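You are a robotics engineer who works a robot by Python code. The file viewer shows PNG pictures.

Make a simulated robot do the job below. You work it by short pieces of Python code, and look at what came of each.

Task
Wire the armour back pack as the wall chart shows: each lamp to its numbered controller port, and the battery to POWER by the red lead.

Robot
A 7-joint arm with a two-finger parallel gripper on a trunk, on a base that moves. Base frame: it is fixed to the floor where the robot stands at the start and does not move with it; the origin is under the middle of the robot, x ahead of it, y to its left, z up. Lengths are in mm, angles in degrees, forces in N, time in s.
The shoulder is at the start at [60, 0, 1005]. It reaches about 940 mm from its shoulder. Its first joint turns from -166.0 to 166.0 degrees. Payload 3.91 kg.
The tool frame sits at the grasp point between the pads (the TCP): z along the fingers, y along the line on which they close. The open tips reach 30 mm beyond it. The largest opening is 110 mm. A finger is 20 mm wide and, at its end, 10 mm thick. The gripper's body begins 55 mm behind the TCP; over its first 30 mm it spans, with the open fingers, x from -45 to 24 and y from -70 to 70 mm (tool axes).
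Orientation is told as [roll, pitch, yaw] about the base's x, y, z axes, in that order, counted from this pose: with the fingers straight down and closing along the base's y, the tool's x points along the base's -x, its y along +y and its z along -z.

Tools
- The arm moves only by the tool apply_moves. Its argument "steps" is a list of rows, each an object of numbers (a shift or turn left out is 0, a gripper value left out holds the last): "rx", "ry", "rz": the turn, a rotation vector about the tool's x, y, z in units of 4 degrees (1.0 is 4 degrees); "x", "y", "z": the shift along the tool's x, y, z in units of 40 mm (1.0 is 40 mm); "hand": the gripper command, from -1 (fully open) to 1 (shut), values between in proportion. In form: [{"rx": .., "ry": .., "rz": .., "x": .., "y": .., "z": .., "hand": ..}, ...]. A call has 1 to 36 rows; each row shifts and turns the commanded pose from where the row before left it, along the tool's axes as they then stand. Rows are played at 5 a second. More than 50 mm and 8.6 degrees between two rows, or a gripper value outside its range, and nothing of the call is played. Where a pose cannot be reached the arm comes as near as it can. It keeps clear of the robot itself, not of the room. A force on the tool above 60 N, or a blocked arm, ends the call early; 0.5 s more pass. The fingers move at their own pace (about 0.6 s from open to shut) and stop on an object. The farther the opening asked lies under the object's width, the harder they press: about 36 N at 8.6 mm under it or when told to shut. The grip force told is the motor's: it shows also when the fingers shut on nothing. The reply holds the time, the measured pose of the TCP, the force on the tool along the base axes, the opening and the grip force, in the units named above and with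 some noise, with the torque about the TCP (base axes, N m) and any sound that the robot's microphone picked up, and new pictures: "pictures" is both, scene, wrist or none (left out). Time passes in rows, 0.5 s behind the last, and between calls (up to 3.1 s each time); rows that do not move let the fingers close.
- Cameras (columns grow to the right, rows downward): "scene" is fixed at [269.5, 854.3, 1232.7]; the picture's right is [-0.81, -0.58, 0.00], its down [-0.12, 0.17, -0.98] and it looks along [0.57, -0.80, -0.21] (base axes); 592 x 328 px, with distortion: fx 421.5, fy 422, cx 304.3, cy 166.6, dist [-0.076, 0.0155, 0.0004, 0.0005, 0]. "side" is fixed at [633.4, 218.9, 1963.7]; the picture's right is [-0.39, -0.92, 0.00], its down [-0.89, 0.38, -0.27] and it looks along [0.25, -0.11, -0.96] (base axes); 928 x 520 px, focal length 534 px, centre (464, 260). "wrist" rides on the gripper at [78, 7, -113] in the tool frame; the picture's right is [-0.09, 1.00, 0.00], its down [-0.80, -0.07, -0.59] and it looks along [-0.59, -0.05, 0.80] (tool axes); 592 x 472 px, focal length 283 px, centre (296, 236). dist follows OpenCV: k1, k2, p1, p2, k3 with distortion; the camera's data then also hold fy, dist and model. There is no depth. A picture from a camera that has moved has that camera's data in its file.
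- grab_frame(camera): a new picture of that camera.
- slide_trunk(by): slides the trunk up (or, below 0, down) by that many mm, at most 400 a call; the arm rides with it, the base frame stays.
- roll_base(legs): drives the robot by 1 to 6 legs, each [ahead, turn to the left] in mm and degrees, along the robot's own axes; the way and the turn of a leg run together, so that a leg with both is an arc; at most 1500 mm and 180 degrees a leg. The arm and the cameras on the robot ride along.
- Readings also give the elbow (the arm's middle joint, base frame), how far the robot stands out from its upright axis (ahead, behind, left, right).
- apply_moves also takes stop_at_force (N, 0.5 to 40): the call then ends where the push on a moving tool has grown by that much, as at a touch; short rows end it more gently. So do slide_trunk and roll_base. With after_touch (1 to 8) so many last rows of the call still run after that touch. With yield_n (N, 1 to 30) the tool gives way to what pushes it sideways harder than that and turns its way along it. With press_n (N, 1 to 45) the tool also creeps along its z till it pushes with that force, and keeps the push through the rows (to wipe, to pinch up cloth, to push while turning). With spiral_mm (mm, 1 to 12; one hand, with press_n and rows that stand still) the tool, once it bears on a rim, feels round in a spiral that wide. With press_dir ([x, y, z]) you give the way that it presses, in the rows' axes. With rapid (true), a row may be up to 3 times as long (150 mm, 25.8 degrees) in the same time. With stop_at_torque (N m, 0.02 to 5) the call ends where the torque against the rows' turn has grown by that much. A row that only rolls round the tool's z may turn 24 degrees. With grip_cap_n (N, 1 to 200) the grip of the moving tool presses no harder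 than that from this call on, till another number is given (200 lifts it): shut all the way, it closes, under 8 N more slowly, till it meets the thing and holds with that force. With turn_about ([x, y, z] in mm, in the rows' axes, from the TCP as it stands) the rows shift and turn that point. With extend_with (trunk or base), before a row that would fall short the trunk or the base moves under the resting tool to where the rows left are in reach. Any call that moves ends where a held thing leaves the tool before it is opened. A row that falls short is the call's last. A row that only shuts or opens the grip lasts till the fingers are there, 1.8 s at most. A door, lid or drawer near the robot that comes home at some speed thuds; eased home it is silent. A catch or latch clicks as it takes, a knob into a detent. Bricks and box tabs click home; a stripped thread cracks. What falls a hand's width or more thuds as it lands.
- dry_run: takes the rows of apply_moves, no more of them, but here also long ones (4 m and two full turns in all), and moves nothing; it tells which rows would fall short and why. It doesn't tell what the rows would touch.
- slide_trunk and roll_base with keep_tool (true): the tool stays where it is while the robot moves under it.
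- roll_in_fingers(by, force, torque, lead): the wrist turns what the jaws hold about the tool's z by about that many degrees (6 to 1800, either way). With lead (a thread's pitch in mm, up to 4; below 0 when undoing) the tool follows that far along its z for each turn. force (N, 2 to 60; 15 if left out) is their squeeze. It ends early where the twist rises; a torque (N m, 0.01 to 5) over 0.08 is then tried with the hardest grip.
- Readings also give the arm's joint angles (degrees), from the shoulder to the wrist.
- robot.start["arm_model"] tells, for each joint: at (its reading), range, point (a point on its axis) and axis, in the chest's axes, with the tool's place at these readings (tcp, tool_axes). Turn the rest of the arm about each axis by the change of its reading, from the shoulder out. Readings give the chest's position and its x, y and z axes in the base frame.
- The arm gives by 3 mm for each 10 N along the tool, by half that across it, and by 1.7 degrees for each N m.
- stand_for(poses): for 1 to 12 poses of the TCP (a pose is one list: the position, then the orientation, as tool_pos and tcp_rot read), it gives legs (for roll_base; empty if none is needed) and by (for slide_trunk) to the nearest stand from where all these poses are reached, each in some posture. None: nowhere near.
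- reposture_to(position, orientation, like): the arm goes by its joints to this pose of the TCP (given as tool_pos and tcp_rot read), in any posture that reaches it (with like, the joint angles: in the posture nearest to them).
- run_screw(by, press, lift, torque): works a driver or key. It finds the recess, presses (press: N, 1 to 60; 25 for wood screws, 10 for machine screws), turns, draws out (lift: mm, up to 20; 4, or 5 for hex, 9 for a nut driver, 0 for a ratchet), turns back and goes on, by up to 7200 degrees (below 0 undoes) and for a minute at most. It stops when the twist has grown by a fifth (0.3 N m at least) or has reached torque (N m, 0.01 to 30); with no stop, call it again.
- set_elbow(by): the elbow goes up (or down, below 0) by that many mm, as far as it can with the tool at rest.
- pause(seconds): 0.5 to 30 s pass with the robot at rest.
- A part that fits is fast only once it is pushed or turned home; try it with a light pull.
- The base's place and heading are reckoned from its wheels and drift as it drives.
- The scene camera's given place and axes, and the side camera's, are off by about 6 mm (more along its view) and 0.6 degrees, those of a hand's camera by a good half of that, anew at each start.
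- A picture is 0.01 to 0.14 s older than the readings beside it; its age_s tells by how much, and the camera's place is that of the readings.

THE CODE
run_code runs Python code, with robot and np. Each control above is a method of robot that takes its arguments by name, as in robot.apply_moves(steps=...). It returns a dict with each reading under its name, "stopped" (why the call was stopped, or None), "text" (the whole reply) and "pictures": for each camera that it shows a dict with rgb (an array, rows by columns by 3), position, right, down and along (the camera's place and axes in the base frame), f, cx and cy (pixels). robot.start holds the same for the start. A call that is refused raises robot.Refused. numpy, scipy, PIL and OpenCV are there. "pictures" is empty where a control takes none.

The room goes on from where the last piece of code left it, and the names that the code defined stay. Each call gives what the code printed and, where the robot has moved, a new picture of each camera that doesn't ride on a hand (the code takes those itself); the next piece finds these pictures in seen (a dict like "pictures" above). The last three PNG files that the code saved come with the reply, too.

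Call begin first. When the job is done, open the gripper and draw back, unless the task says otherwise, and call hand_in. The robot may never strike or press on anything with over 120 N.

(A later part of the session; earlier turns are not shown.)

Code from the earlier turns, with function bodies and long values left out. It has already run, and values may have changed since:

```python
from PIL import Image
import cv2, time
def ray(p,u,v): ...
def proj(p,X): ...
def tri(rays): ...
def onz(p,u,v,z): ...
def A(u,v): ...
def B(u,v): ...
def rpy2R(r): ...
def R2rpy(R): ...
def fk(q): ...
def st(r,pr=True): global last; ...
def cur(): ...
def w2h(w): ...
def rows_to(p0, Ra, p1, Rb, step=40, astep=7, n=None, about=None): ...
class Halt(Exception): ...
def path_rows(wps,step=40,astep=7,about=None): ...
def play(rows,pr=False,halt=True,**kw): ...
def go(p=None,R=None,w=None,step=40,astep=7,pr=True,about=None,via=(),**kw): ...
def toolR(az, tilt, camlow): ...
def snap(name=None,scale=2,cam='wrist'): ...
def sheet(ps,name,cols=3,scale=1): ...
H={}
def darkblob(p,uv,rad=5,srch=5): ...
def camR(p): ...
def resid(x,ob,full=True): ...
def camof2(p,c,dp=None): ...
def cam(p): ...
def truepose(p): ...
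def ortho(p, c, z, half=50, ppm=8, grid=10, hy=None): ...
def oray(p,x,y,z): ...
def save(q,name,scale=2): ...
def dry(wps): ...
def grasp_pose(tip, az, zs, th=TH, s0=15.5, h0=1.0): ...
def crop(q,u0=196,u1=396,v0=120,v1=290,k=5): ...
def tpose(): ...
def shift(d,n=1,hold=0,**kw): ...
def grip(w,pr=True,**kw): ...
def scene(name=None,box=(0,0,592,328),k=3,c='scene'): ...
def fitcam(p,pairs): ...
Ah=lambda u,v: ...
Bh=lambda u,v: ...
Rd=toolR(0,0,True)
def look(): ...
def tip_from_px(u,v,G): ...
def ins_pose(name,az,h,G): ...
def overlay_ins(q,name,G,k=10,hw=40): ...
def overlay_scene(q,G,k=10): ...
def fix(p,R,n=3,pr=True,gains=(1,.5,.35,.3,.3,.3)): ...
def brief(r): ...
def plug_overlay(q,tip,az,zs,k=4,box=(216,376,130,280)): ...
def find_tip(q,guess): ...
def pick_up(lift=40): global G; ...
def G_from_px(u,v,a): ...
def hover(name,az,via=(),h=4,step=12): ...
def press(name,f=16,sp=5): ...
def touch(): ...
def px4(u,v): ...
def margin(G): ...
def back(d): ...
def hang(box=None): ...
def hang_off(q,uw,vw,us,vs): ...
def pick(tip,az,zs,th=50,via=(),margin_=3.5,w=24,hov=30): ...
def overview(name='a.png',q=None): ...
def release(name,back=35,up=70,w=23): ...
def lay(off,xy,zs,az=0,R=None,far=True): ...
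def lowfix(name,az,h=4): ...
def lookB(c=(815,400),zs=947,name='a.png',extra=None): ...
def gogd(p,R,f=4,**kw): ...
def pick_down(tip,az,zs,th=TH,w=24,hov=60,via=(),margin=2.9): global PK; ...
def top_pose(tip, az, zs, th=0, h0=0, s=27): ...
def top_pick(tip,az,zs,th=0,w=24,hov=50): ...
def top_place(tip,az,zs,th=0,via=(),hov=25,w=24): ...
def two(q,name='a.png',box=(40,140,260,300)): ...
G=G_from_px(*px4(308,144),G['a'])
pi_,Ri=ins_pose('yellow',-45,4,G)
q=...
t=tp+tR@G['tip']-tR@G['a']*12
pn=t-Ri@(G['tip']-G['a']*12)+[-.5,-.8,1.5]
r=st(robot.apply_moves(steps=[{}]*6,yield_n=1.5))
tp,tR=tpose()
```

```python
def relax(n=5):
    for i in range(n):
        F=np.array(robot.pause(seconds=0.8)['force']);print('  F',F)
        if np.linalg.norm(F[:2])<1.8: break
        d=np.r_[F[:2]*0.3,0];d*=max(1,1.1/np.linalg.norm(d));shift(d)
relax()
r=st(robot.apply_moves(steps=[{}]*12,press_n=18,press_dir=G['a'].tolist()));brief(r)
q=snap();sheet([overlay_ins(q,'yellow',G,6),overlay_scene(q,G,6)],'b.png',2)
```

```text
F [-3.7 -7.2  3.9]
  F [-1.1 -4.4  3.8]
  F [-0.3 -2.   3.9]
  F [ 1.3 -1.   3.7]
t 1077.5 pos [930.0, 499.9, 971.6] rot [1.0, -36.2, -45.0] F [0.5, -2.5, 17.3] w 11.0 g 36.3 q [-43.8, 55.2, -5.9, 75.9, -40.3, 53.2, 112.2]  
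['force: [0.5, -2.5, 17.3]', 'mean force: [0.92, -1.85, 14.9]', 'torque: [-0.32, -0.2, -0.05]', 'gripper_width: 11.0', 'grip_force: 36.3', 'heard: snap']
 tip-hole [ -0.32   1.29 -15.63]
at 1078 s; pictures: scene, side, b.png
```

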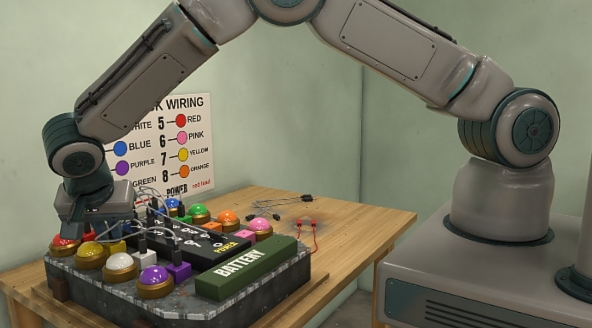

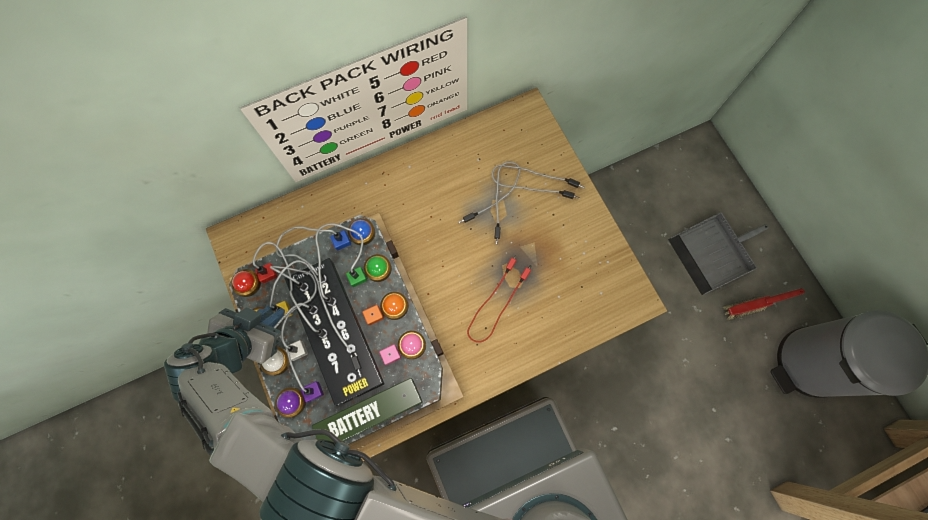

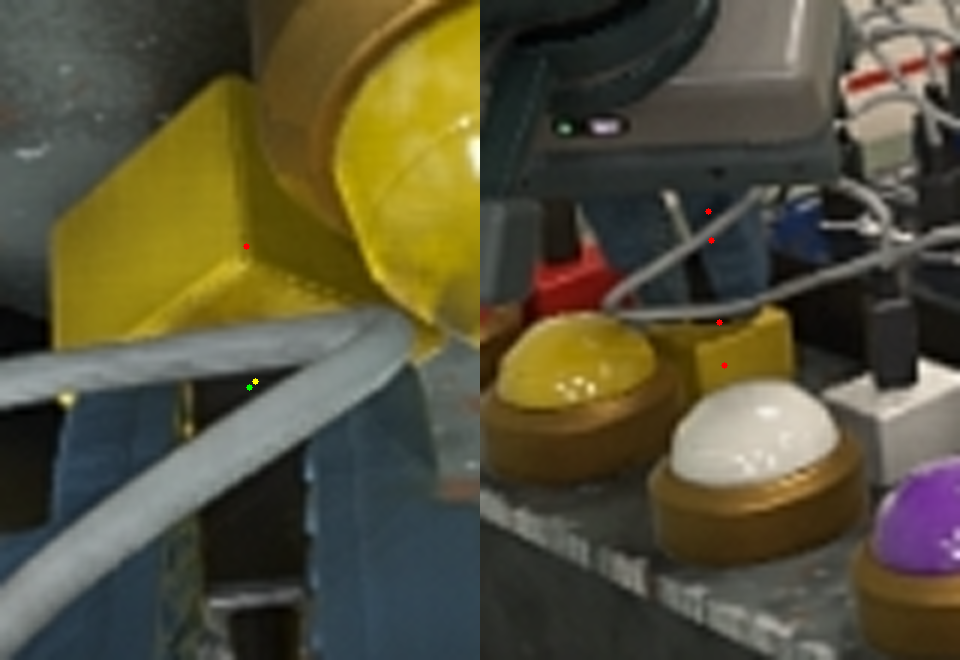

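```python
def unload(target=3):
    for i in range(5):
        F=robot.pause(seconds=0.6)['force']
        if F[2]<target+2: break
        shift((0,0,float(np.clip((F[2]-target)/3.2,1.1,4))),n=3)
    print(' unloaded',F)
unload()
q=release('yellow',back=35,up=100);Image.fromarray(crop(q,196,396,90,250,3)).save('b.png')
qa,qb=lookB((790,385))
```

```text
unloaded [2.8, -1.6, 4.1]
 pull [2.9, -1.1, 4.3] [3.5, -0.6, -2.8] [ -0.2   0.2 -14.4] []
at 1104 s; pictures: scene, side, b.png, a.png
```

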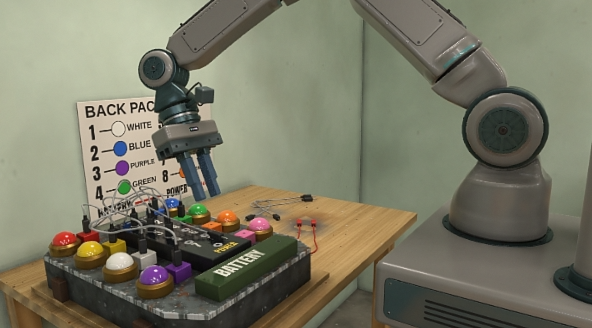

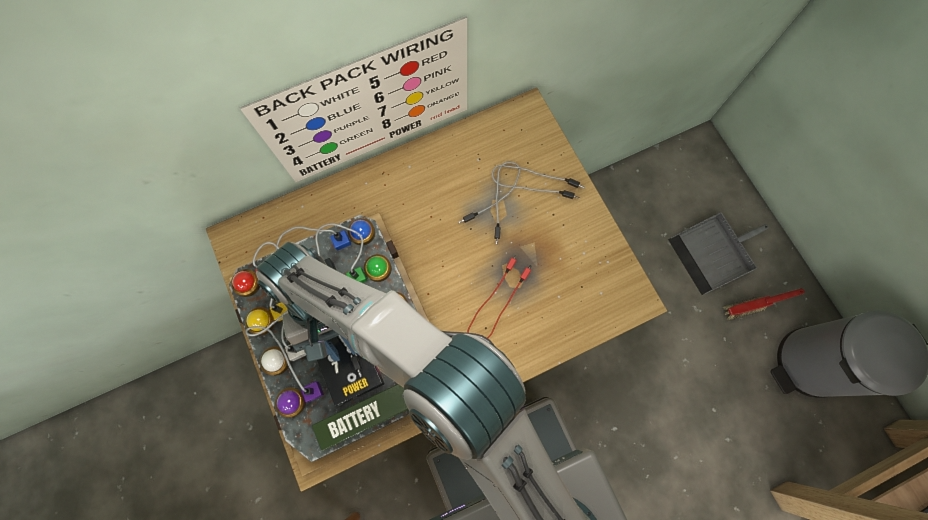

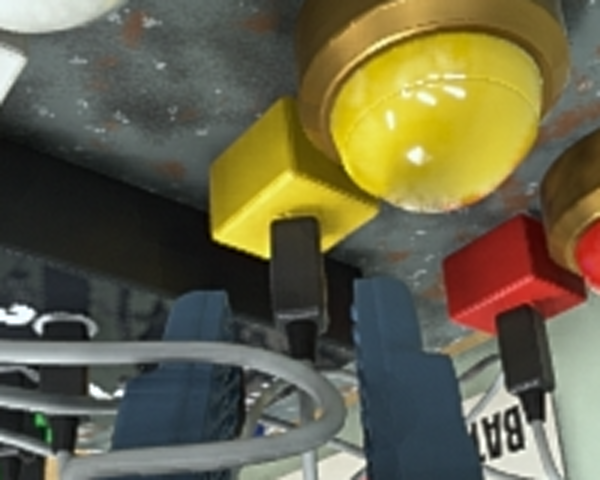

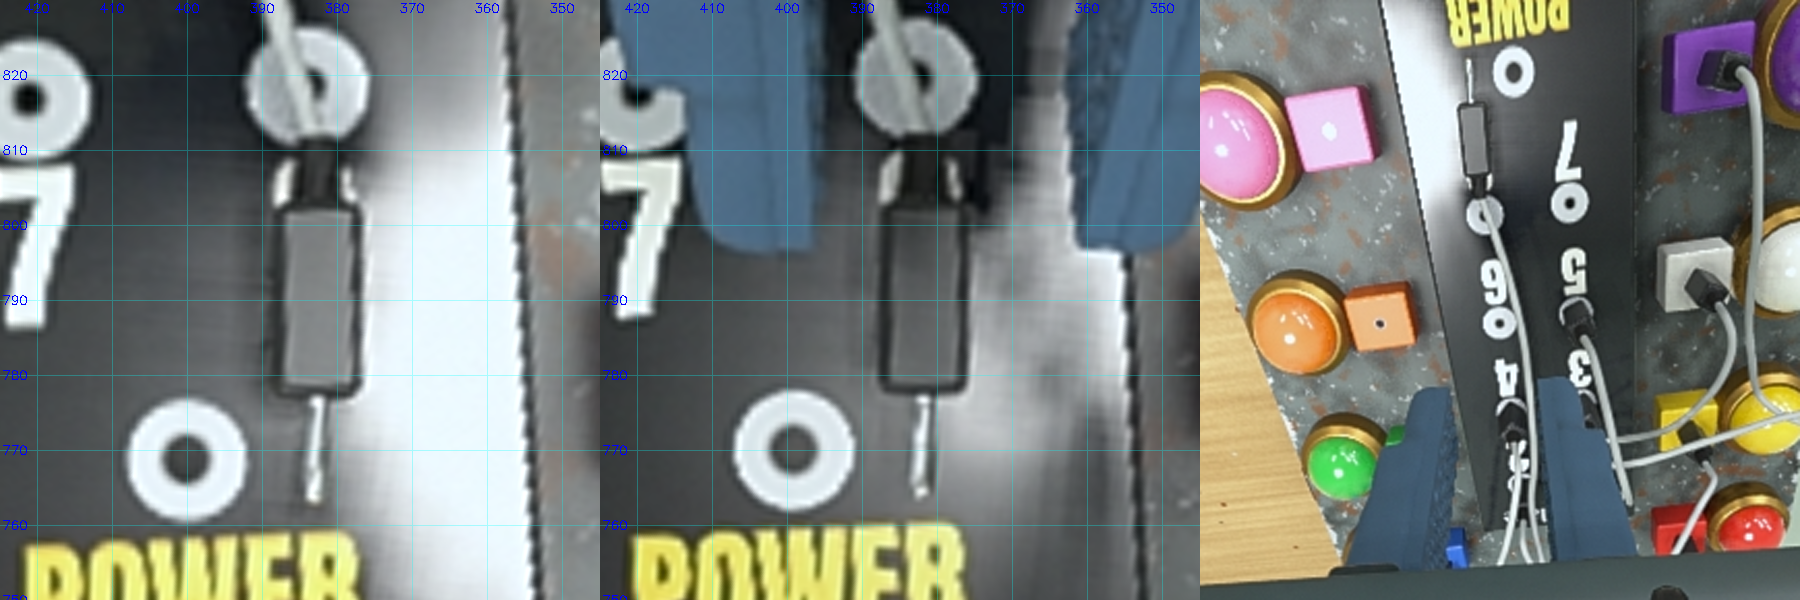

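```python
im=pick((763.2,382.8),179,947,th=47,hov=65,margin_=4.2)
Image.fromarray(im).save('a.png')
```

```text
fix err [-0.66 -0.24 -0.28] 0.35 q [-5.3, 57.2, 21.7, 77.5, 1.2, 90.5, 26.6]
t 1113.5 pos [809.0, 380.1, 972.9] rot [0.0, 46.6, -1.2] F [0.3, 0.6, 0.8] w 23.6 g 0.3 q [-5.5, 58.5, 21.4, 77.1, 0.9, 89.5, 26.2] STOP stopped in row 11: the force on the tool changed by as much as was asked; the commanded pose now lies on the row's line, as far along as the tool got
 touch True corner h -1.39 d [-0.93 -0.42 -1.31]
at 1114 s; pictures: scene, side, a.png
```

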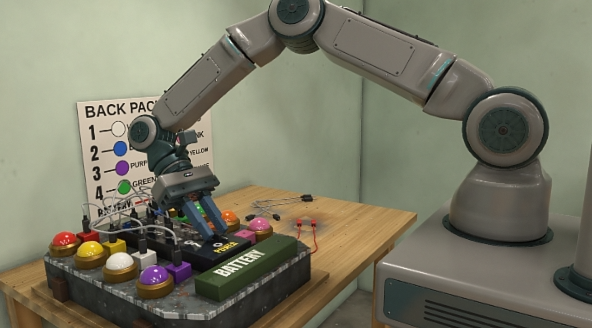

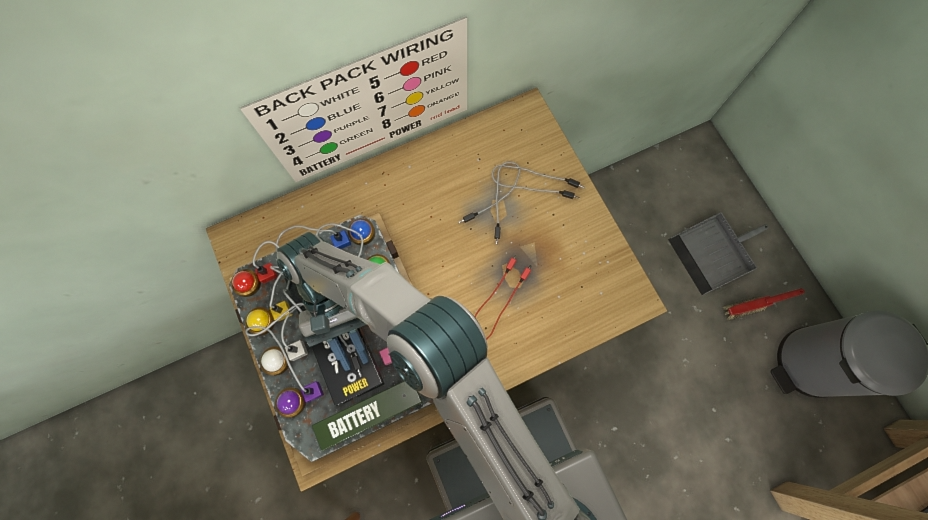

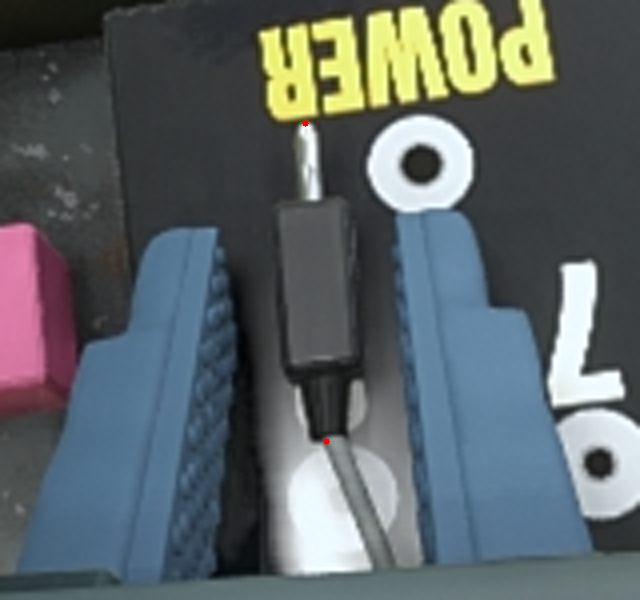

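```python
ims=pick_up(25);Image.fromarray(ims[1]).save('b.png')
G=G_from_px(*px4(306,121),G['a']);print(margin(G))
gogd([840,470,1130],toolR(20,0,True),via=[([825,400,1070],toolR(180,35,False))],step=10,astep=4)
pi_,Ri=ins_pose('p7',45,40,G);gogd(pi_,Ri,via=[([815,450,1080],toolR(45,25,True))],step=8,astep=4)
pi_,Ri=ins_pose('p7',45,4,G);gogd(pi_,Ri,step=5);q=fix(pi_,Ri)
sheet([overlay_ins(q,'p7',G,6),overlay_scene(q,G,6)],'a.png',2)
```

```text
t 1115.0 pos [807.5, 379.7, 973.0] rot [0.1, 46.5, -1.1] F [-1.0, 0.6, 1.0] w 10.9 g 36.0 q [-5.4, 58.4, 21.4, 77.5, 0.9, 89.3, 26.1]  
{'tip': array([15.82,  1.1 , 46.29]), 'a': array([0.69, 0.  , 0.73])} [291.78 160.51] w 10.9
4.692768231535904
 fix err [-0.1   1.14  1.37] 0.26 q [1.1, 30.2, 24.6, 134.6, -17.3, -22.9, -9.2]
 tip-hole [-0.02  1.31  5.46]
at 1134 s; pictures: scene, side, b.png, a.png
```

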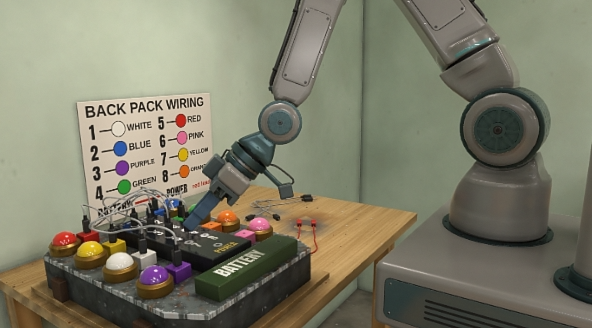

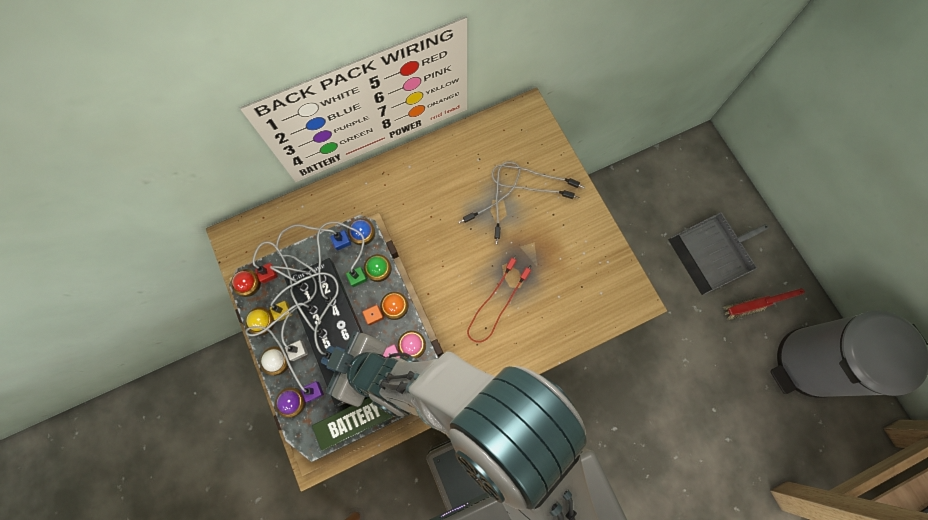

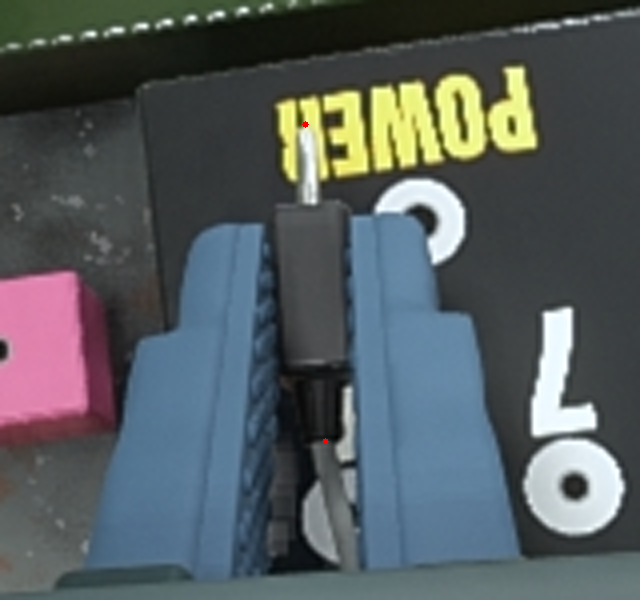

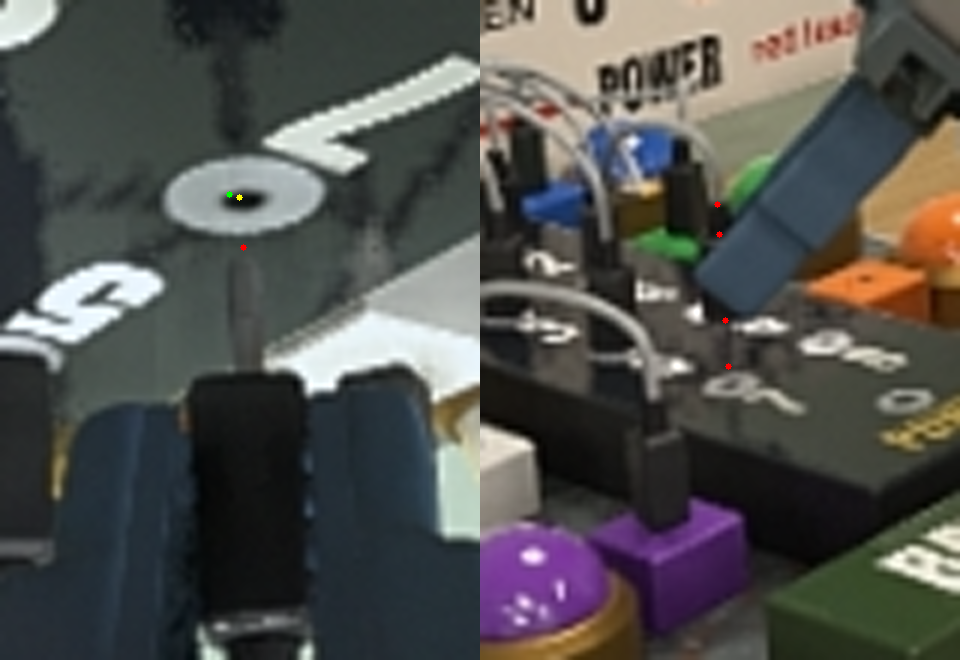

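```python
r=press('p7')
if 'snap' in r['text']:
    q=release('p7',up=100);Image.fromarray(crop(q,196,396,90,250,3)).save('b.png')
    gogd([880,400,1190],Rd,w=110);overview('c.png')
    go([990,-40,1130],toolR(-10,0,True));go([985,-50,1060],toolR(-10,3,True));qa=snap()
    Image.fromarray(ortho(qa,(1010,-55),845,105,3.6,20,160)).save('a.png')
```

```text
t 1138.7 pos [800.6, 404.6, 976.8] rot [0.2, -45.8, 44.8] F [-1.6, -1.9, 0.6] w 10.9 g 36.0 q [0.2, 34.1, 22.8, 135.5, -17.3, -29.5, -11.3] STOP stopped in row 10: it sank and bears again, or is held from two sides; the commanded pose is now the measured one
['force: [-1.6, -1.9, 0.6]', 'mean force: [-0.89, -0.13, 5.57]', 'torque: [-0.06, 0.05, 0.03]', 'gripper_width: 10.9', 'grip_force: 36.0', 'the tool went since the first touch: [-0.8, -1.0, -9.9]', 'heard: snap', 'stopped in row 10: it sank and bears again, or is held from two sides; the commanded pose is now the measured one']
 tip-hole [ -0.26   1.12 -13.48]
 pull [-2.5, -1.6, 0.2] [-2.3, -1.2, -2.6] [ -0.9   0.7 -15.4] []
t 1158.8 pos [991.1, -37.7, 1131.3] rot [-0.2, 0.1, -9.6] F [0.1, 0.0, 0.7] w 110.1 g 0.1 q [38.3, 52.1, 41.2, 57.2, -31.9, 80.6, 6.6]  
t 1159.6 pos [981.5, -48.5, 1057.6] rot [0.1, -2.7, -10.2] F [-0.1, -0.2, 1.2] w 110.1 g 0.0 q [42.2, 53.3, 40.6, 68.1, -34.2, 67.3, 9.2]  
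  off by 4.5 mm 0.4 deg
at 1160 s; pictures: scene, side, b.png, c.png, a.png
```

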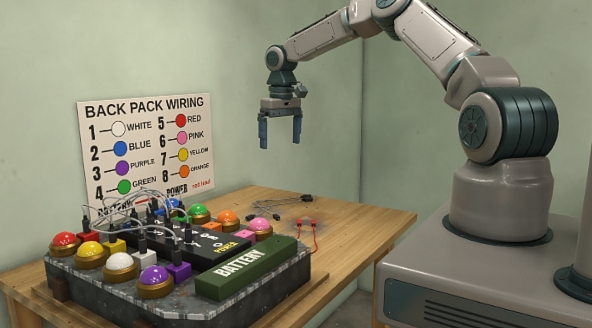

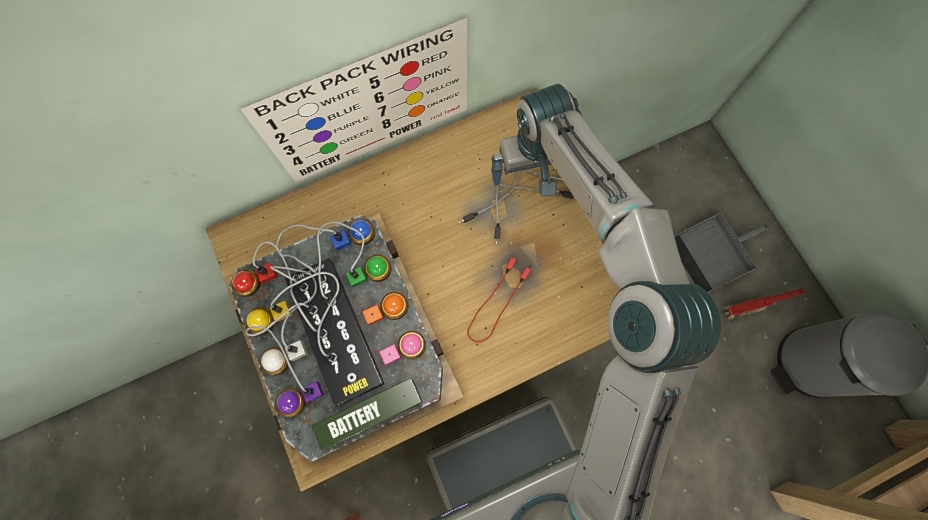

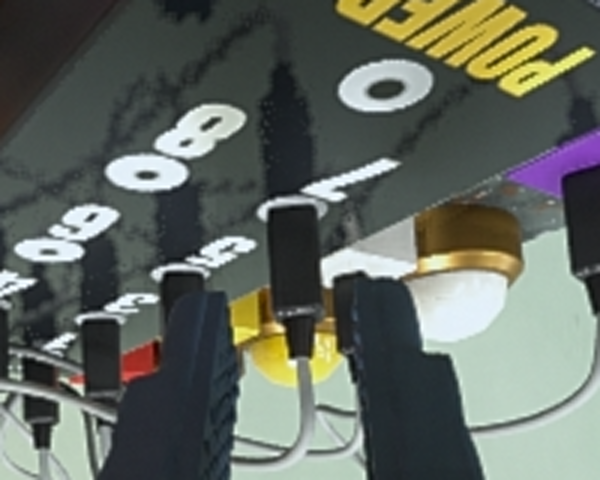

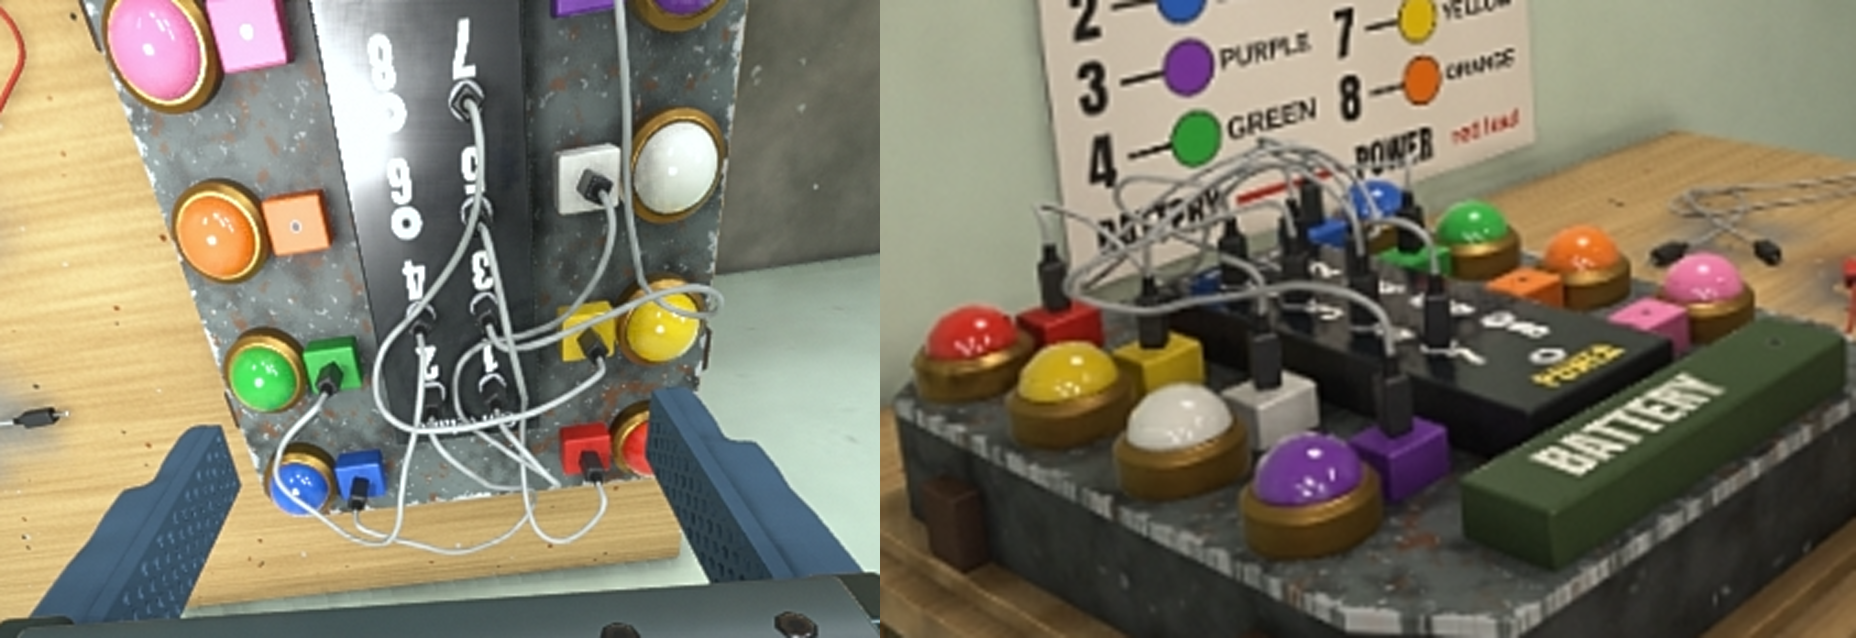

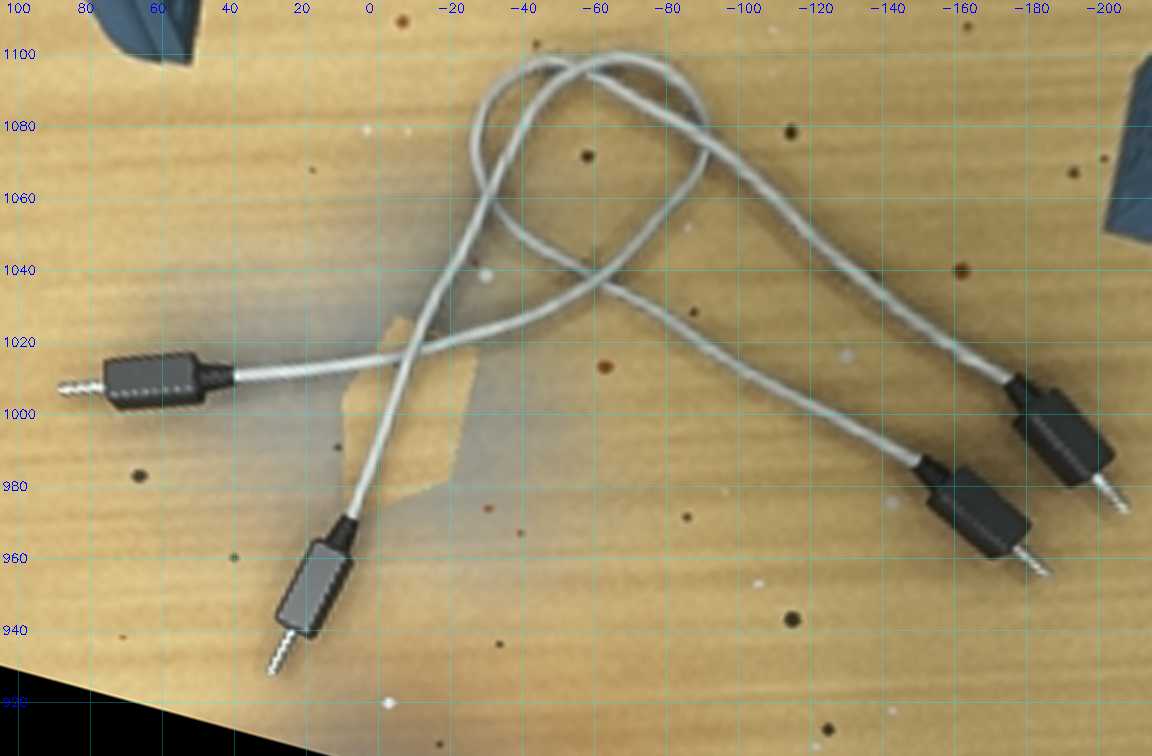

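```python
go([985,-180,960],toolR(35,0,True),w=60);q=snap()
Image.fromarray(ortho(q,(985,-185),846,35,9)).save('a.png')
```

```text
t 1161.9 pos [986.7, -181.6, 959.9] rot [0.0, -0.1, 35.1] F [0.1, -1.1, 0.3] w 60.3 g 0.0 q [45.1, 73.4, 42.8, 42.6, -42.5, 74.6, -50.6]
at 1162 s; pictures: scene, side, a.png
```

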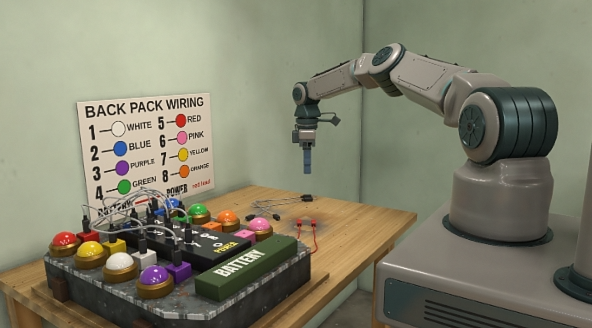

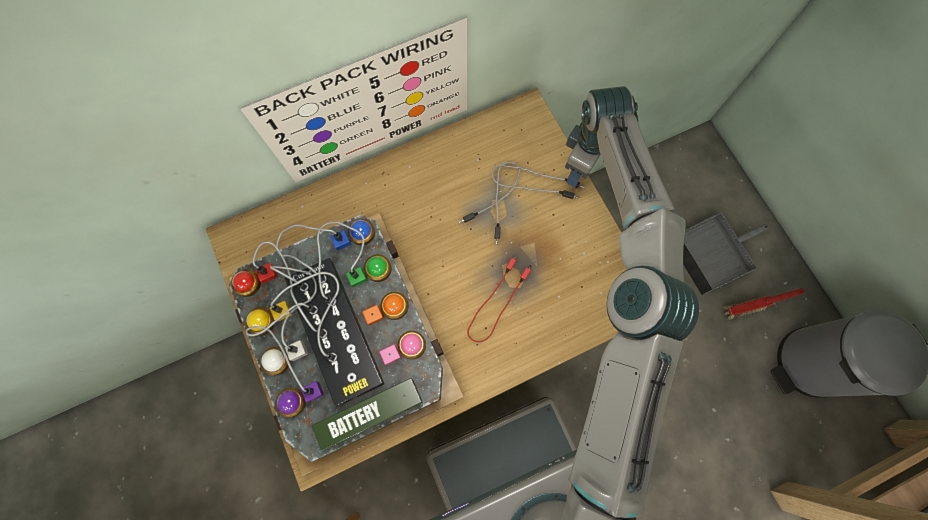

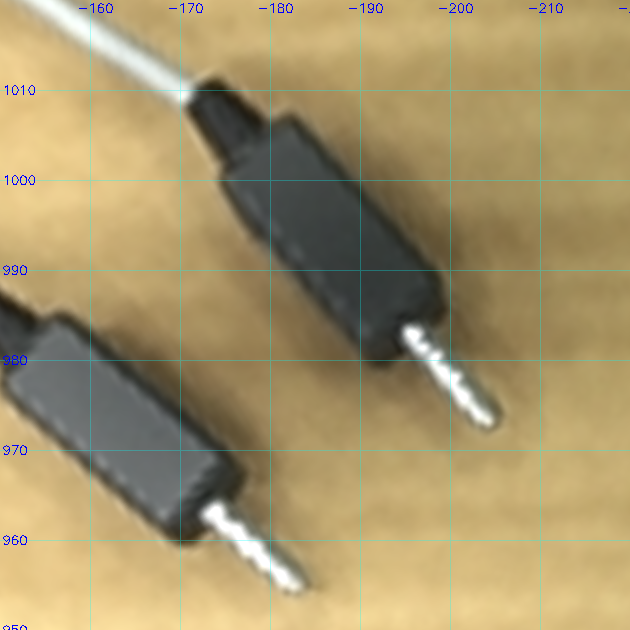

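```python
im=top_pick((973.2,-205.6),221.2,840,th=0,hov=50,w=20)
ims=[]
for p,R in [((1010,-140,980),toolR(30,10,True)),((1020,-90,1090),toolR(10,20,True)),((1010,-80,1170),toolR(0,25,True))]:
    dry([(p,R)]);gogd(p,R,step=10,astep=4,f=3);ims.append(scene(None,(220,50,340,240),3.2)[0])
ims.append(cv2.resize(im,(384,608)))
sheet(ims,'a.png',4)
```

```text
fix err [ 0.41 -0.81 -0.68] 0.19 q [42.5, 82.2, 41.2, 34.4, -43.4, 71.9, -59.2]
t 1168.9 pos [992.9, -191.7, 869.6] rot [0.0, 0.0, 41.0] F [-0.2, 0.1, -0.3] w 20.5 g 0.8 q [42.0, 83.8, 40.7, 33.3, -43.3, 71.1, -59.7] STOP stopped in row 11: the force on the tool changed by as much as was asked; the commanded pose now lies on the row's line, as far along as the tool got
 d [-1.1 -1.6  2.3]
t 1169.9 pos [992.8, -191.7, 869.6] rot [0.0, 0.0, 41.0] F [0.5, 0.1, 0.4] w 10.7 g 36.0 q [42.0, 83.8, 40.8, 33.2, -43.3, 71.2, -59.7]  
every row is in reach
every row is in reach
every row is in reach
at 1184 s; pictures: scene, side, a.png
```

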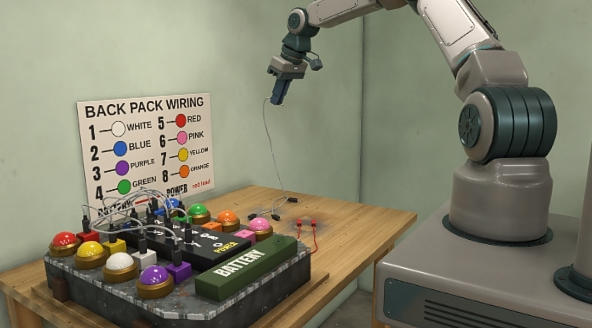

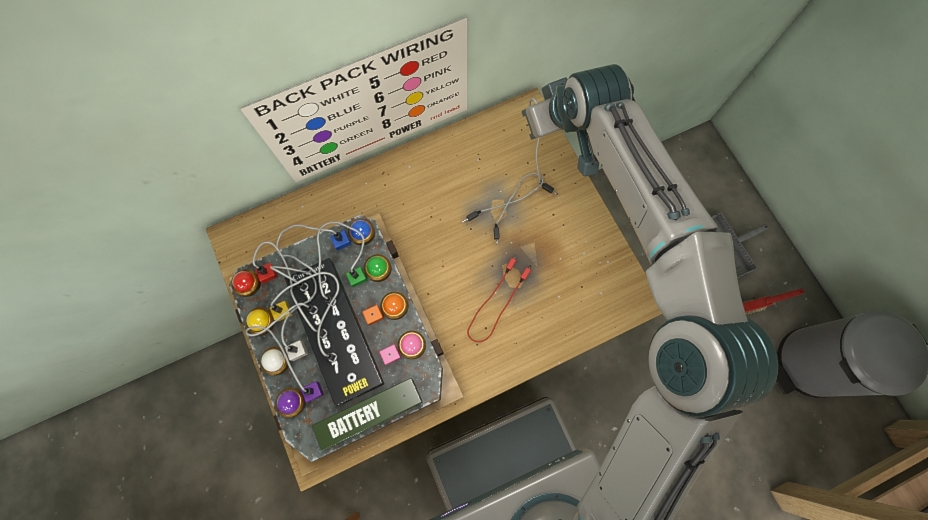

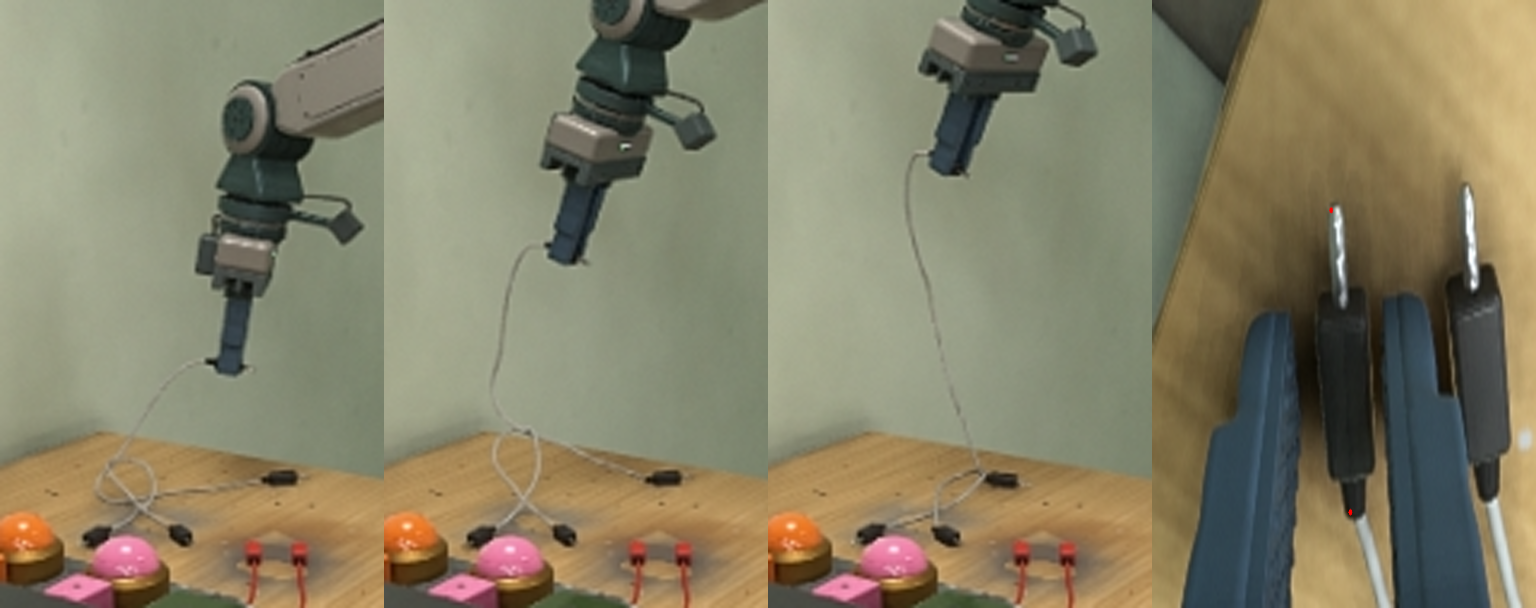

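```python
import inspect
q=snap()
s=robot.grab_frame(camera='scene'); d=robot.grab_frame(camera='side')
def getp(r,c): 
    return r['pictures'][c] if 'pictures' in r else r
Image.fromarray(cv2.resize(getp(s,'scene')['rgb'],None,fx=2.5,fy=2.5,interpolation=cv2.INTER_CUBIC)).save('a.png')
Image.fromarray(cv2.resize(getp(d,'side')['rgb'],None,fx=2,fy=2,interpolation=cv2.INTER_CUBIC)).save('b.png')
Image.fromarray(cv2.resize(q['rgb'],None,fx=2,fy=2,interpolation=cv2.INTER_CUBIC)).save('c.png')
print(cur())
```

```text
(array([1010.9,  -80.5, 1169. ]), array([[-0.91, -0.  ,  0.42],
       [ 0.  ,  1.  ,  0.01],
       [-0.42,  0.  , -0.91]]))
at 1185 s; pictures: scene, side, a.png, b.png, c.png
```

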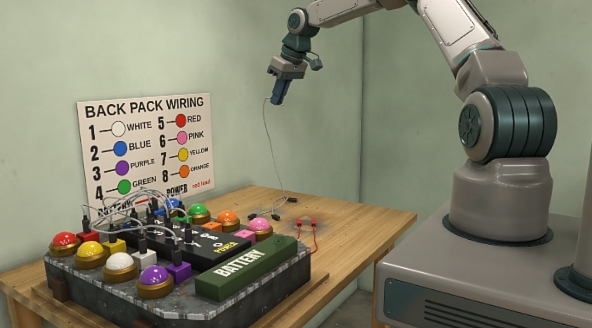

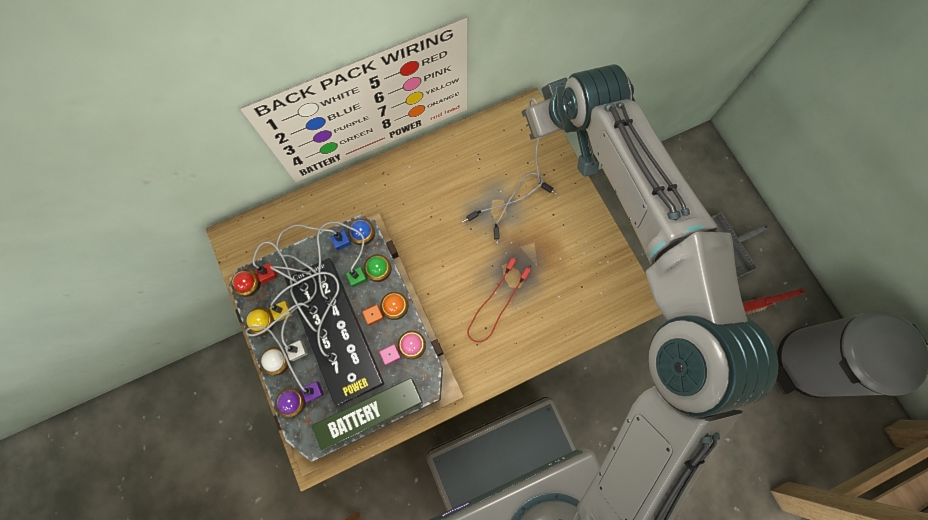

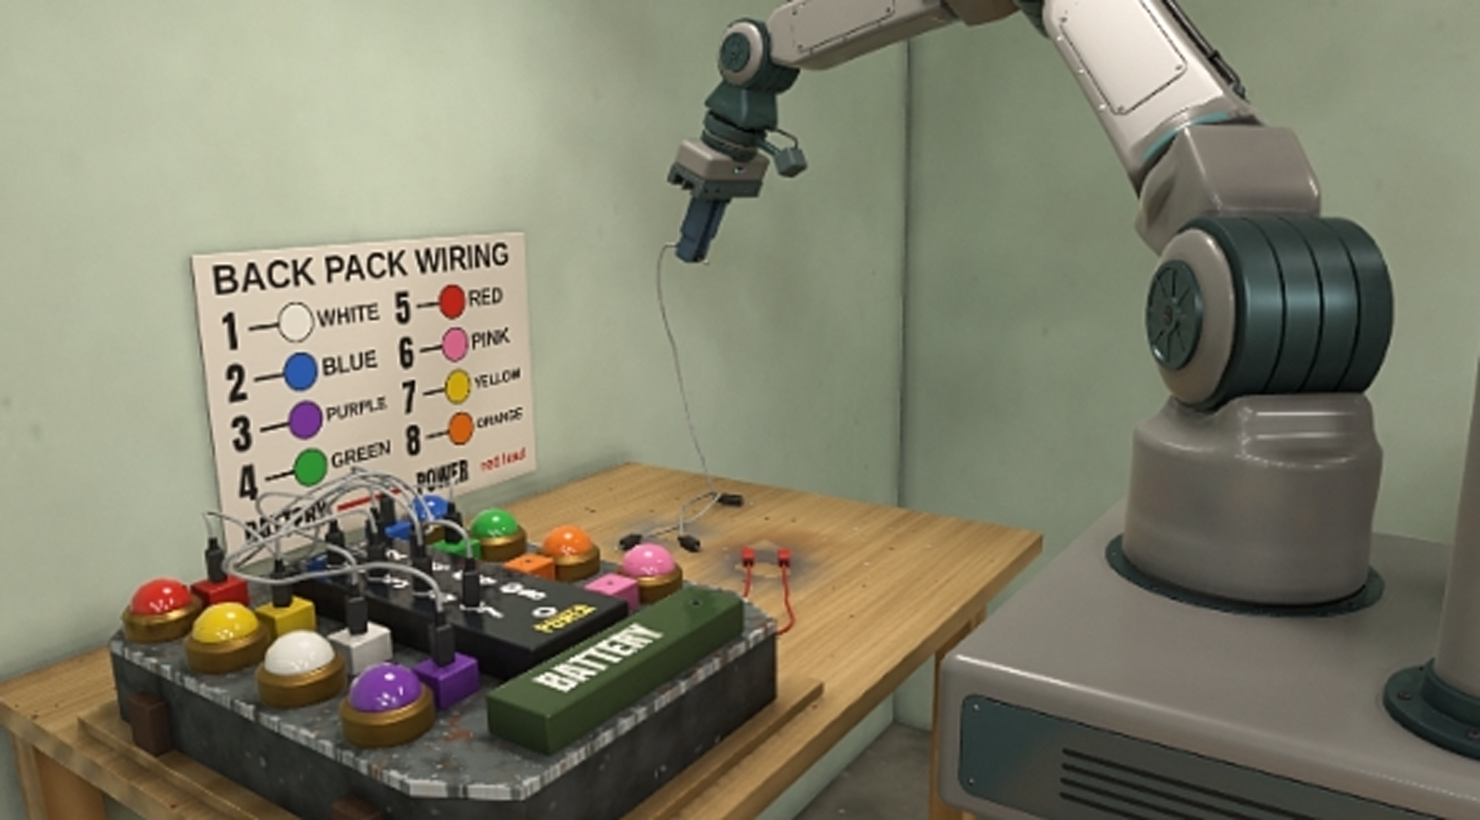

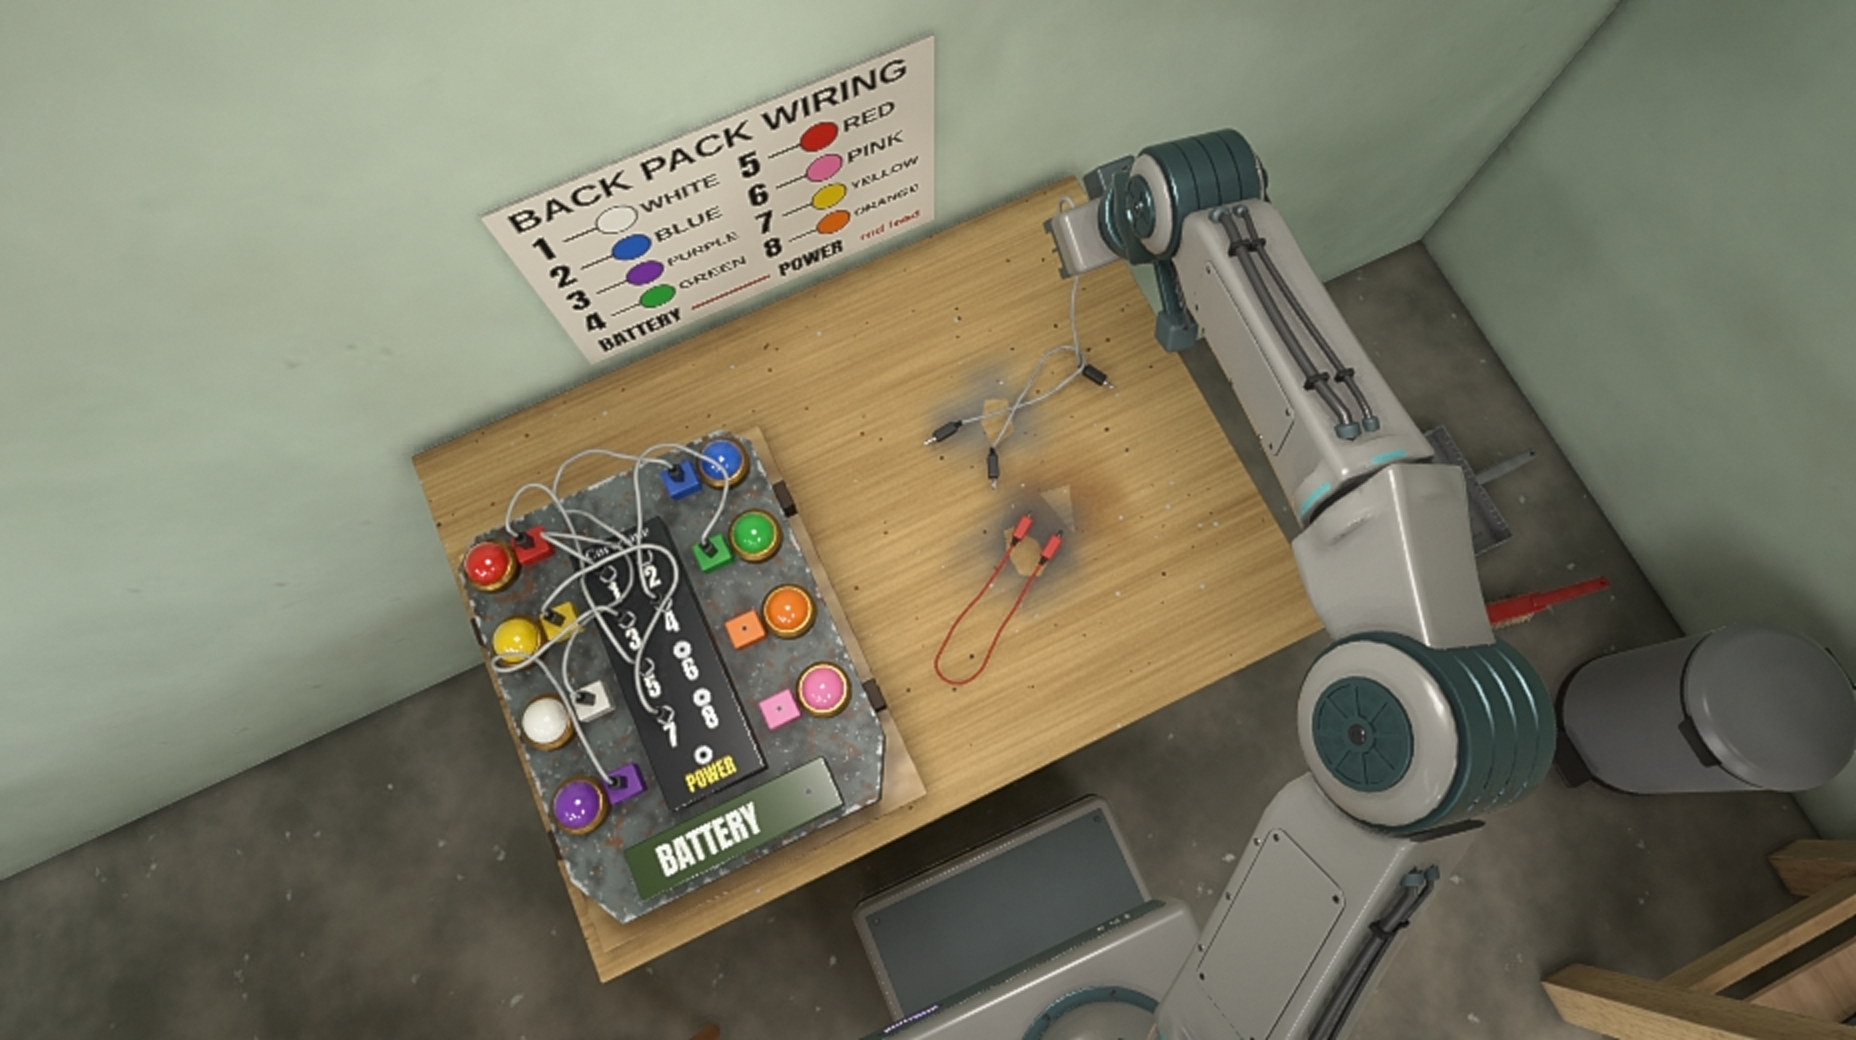

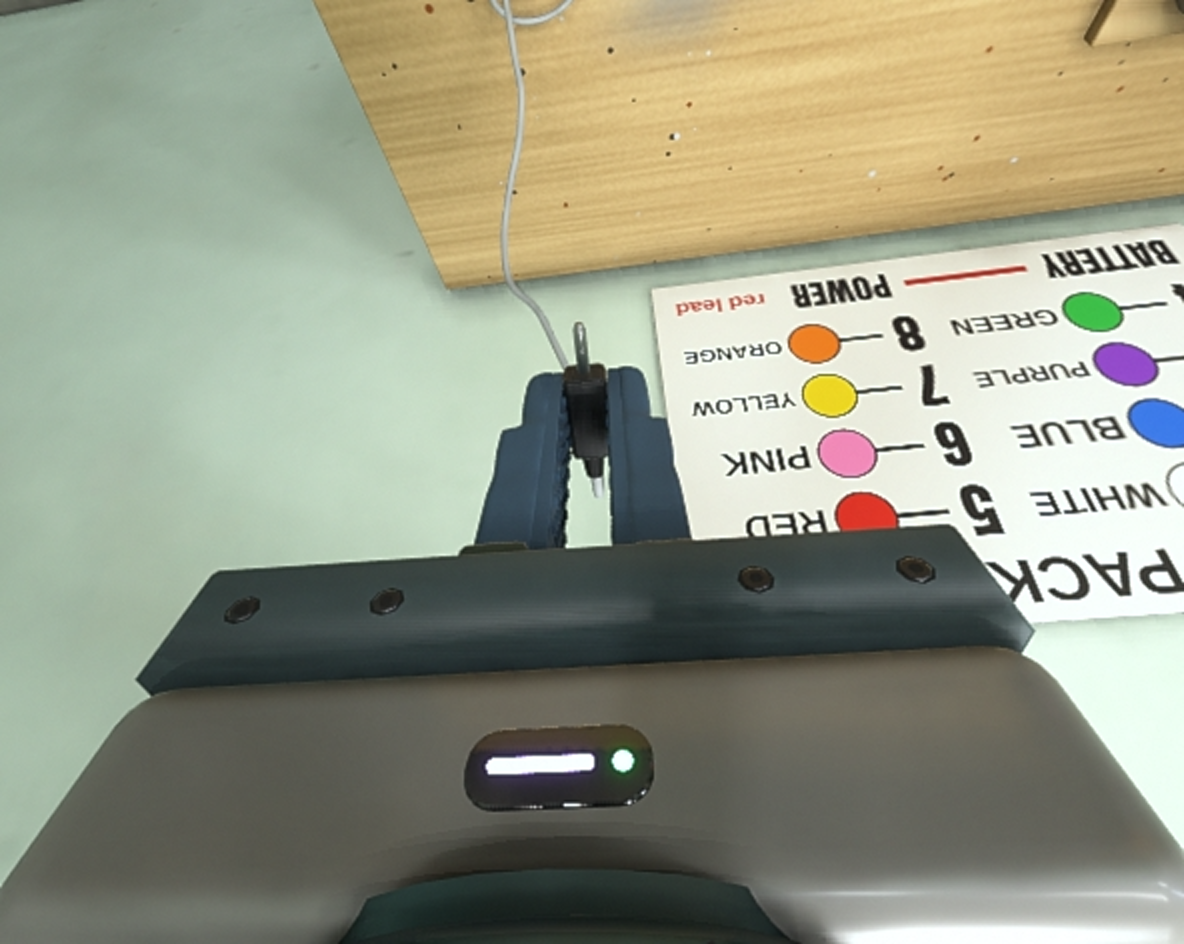

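```python
a=scene(None,(230,160,330,240),8)[0];b=scene(None,(455,150,575,246),7,'side')[0]
Image.fromarray(np.hstack([a,cv2.resize(b,(800,640))])).save('a.png')
dry([([990,-110,1210],toolR(0,25,True)),([970,-110,1240],toolR(0,25,True)),([950,-110,1280],toolR(0,25,True))])
```

```text
every row is in reach
at 1185 s; pictures: scene, side, a.png
```

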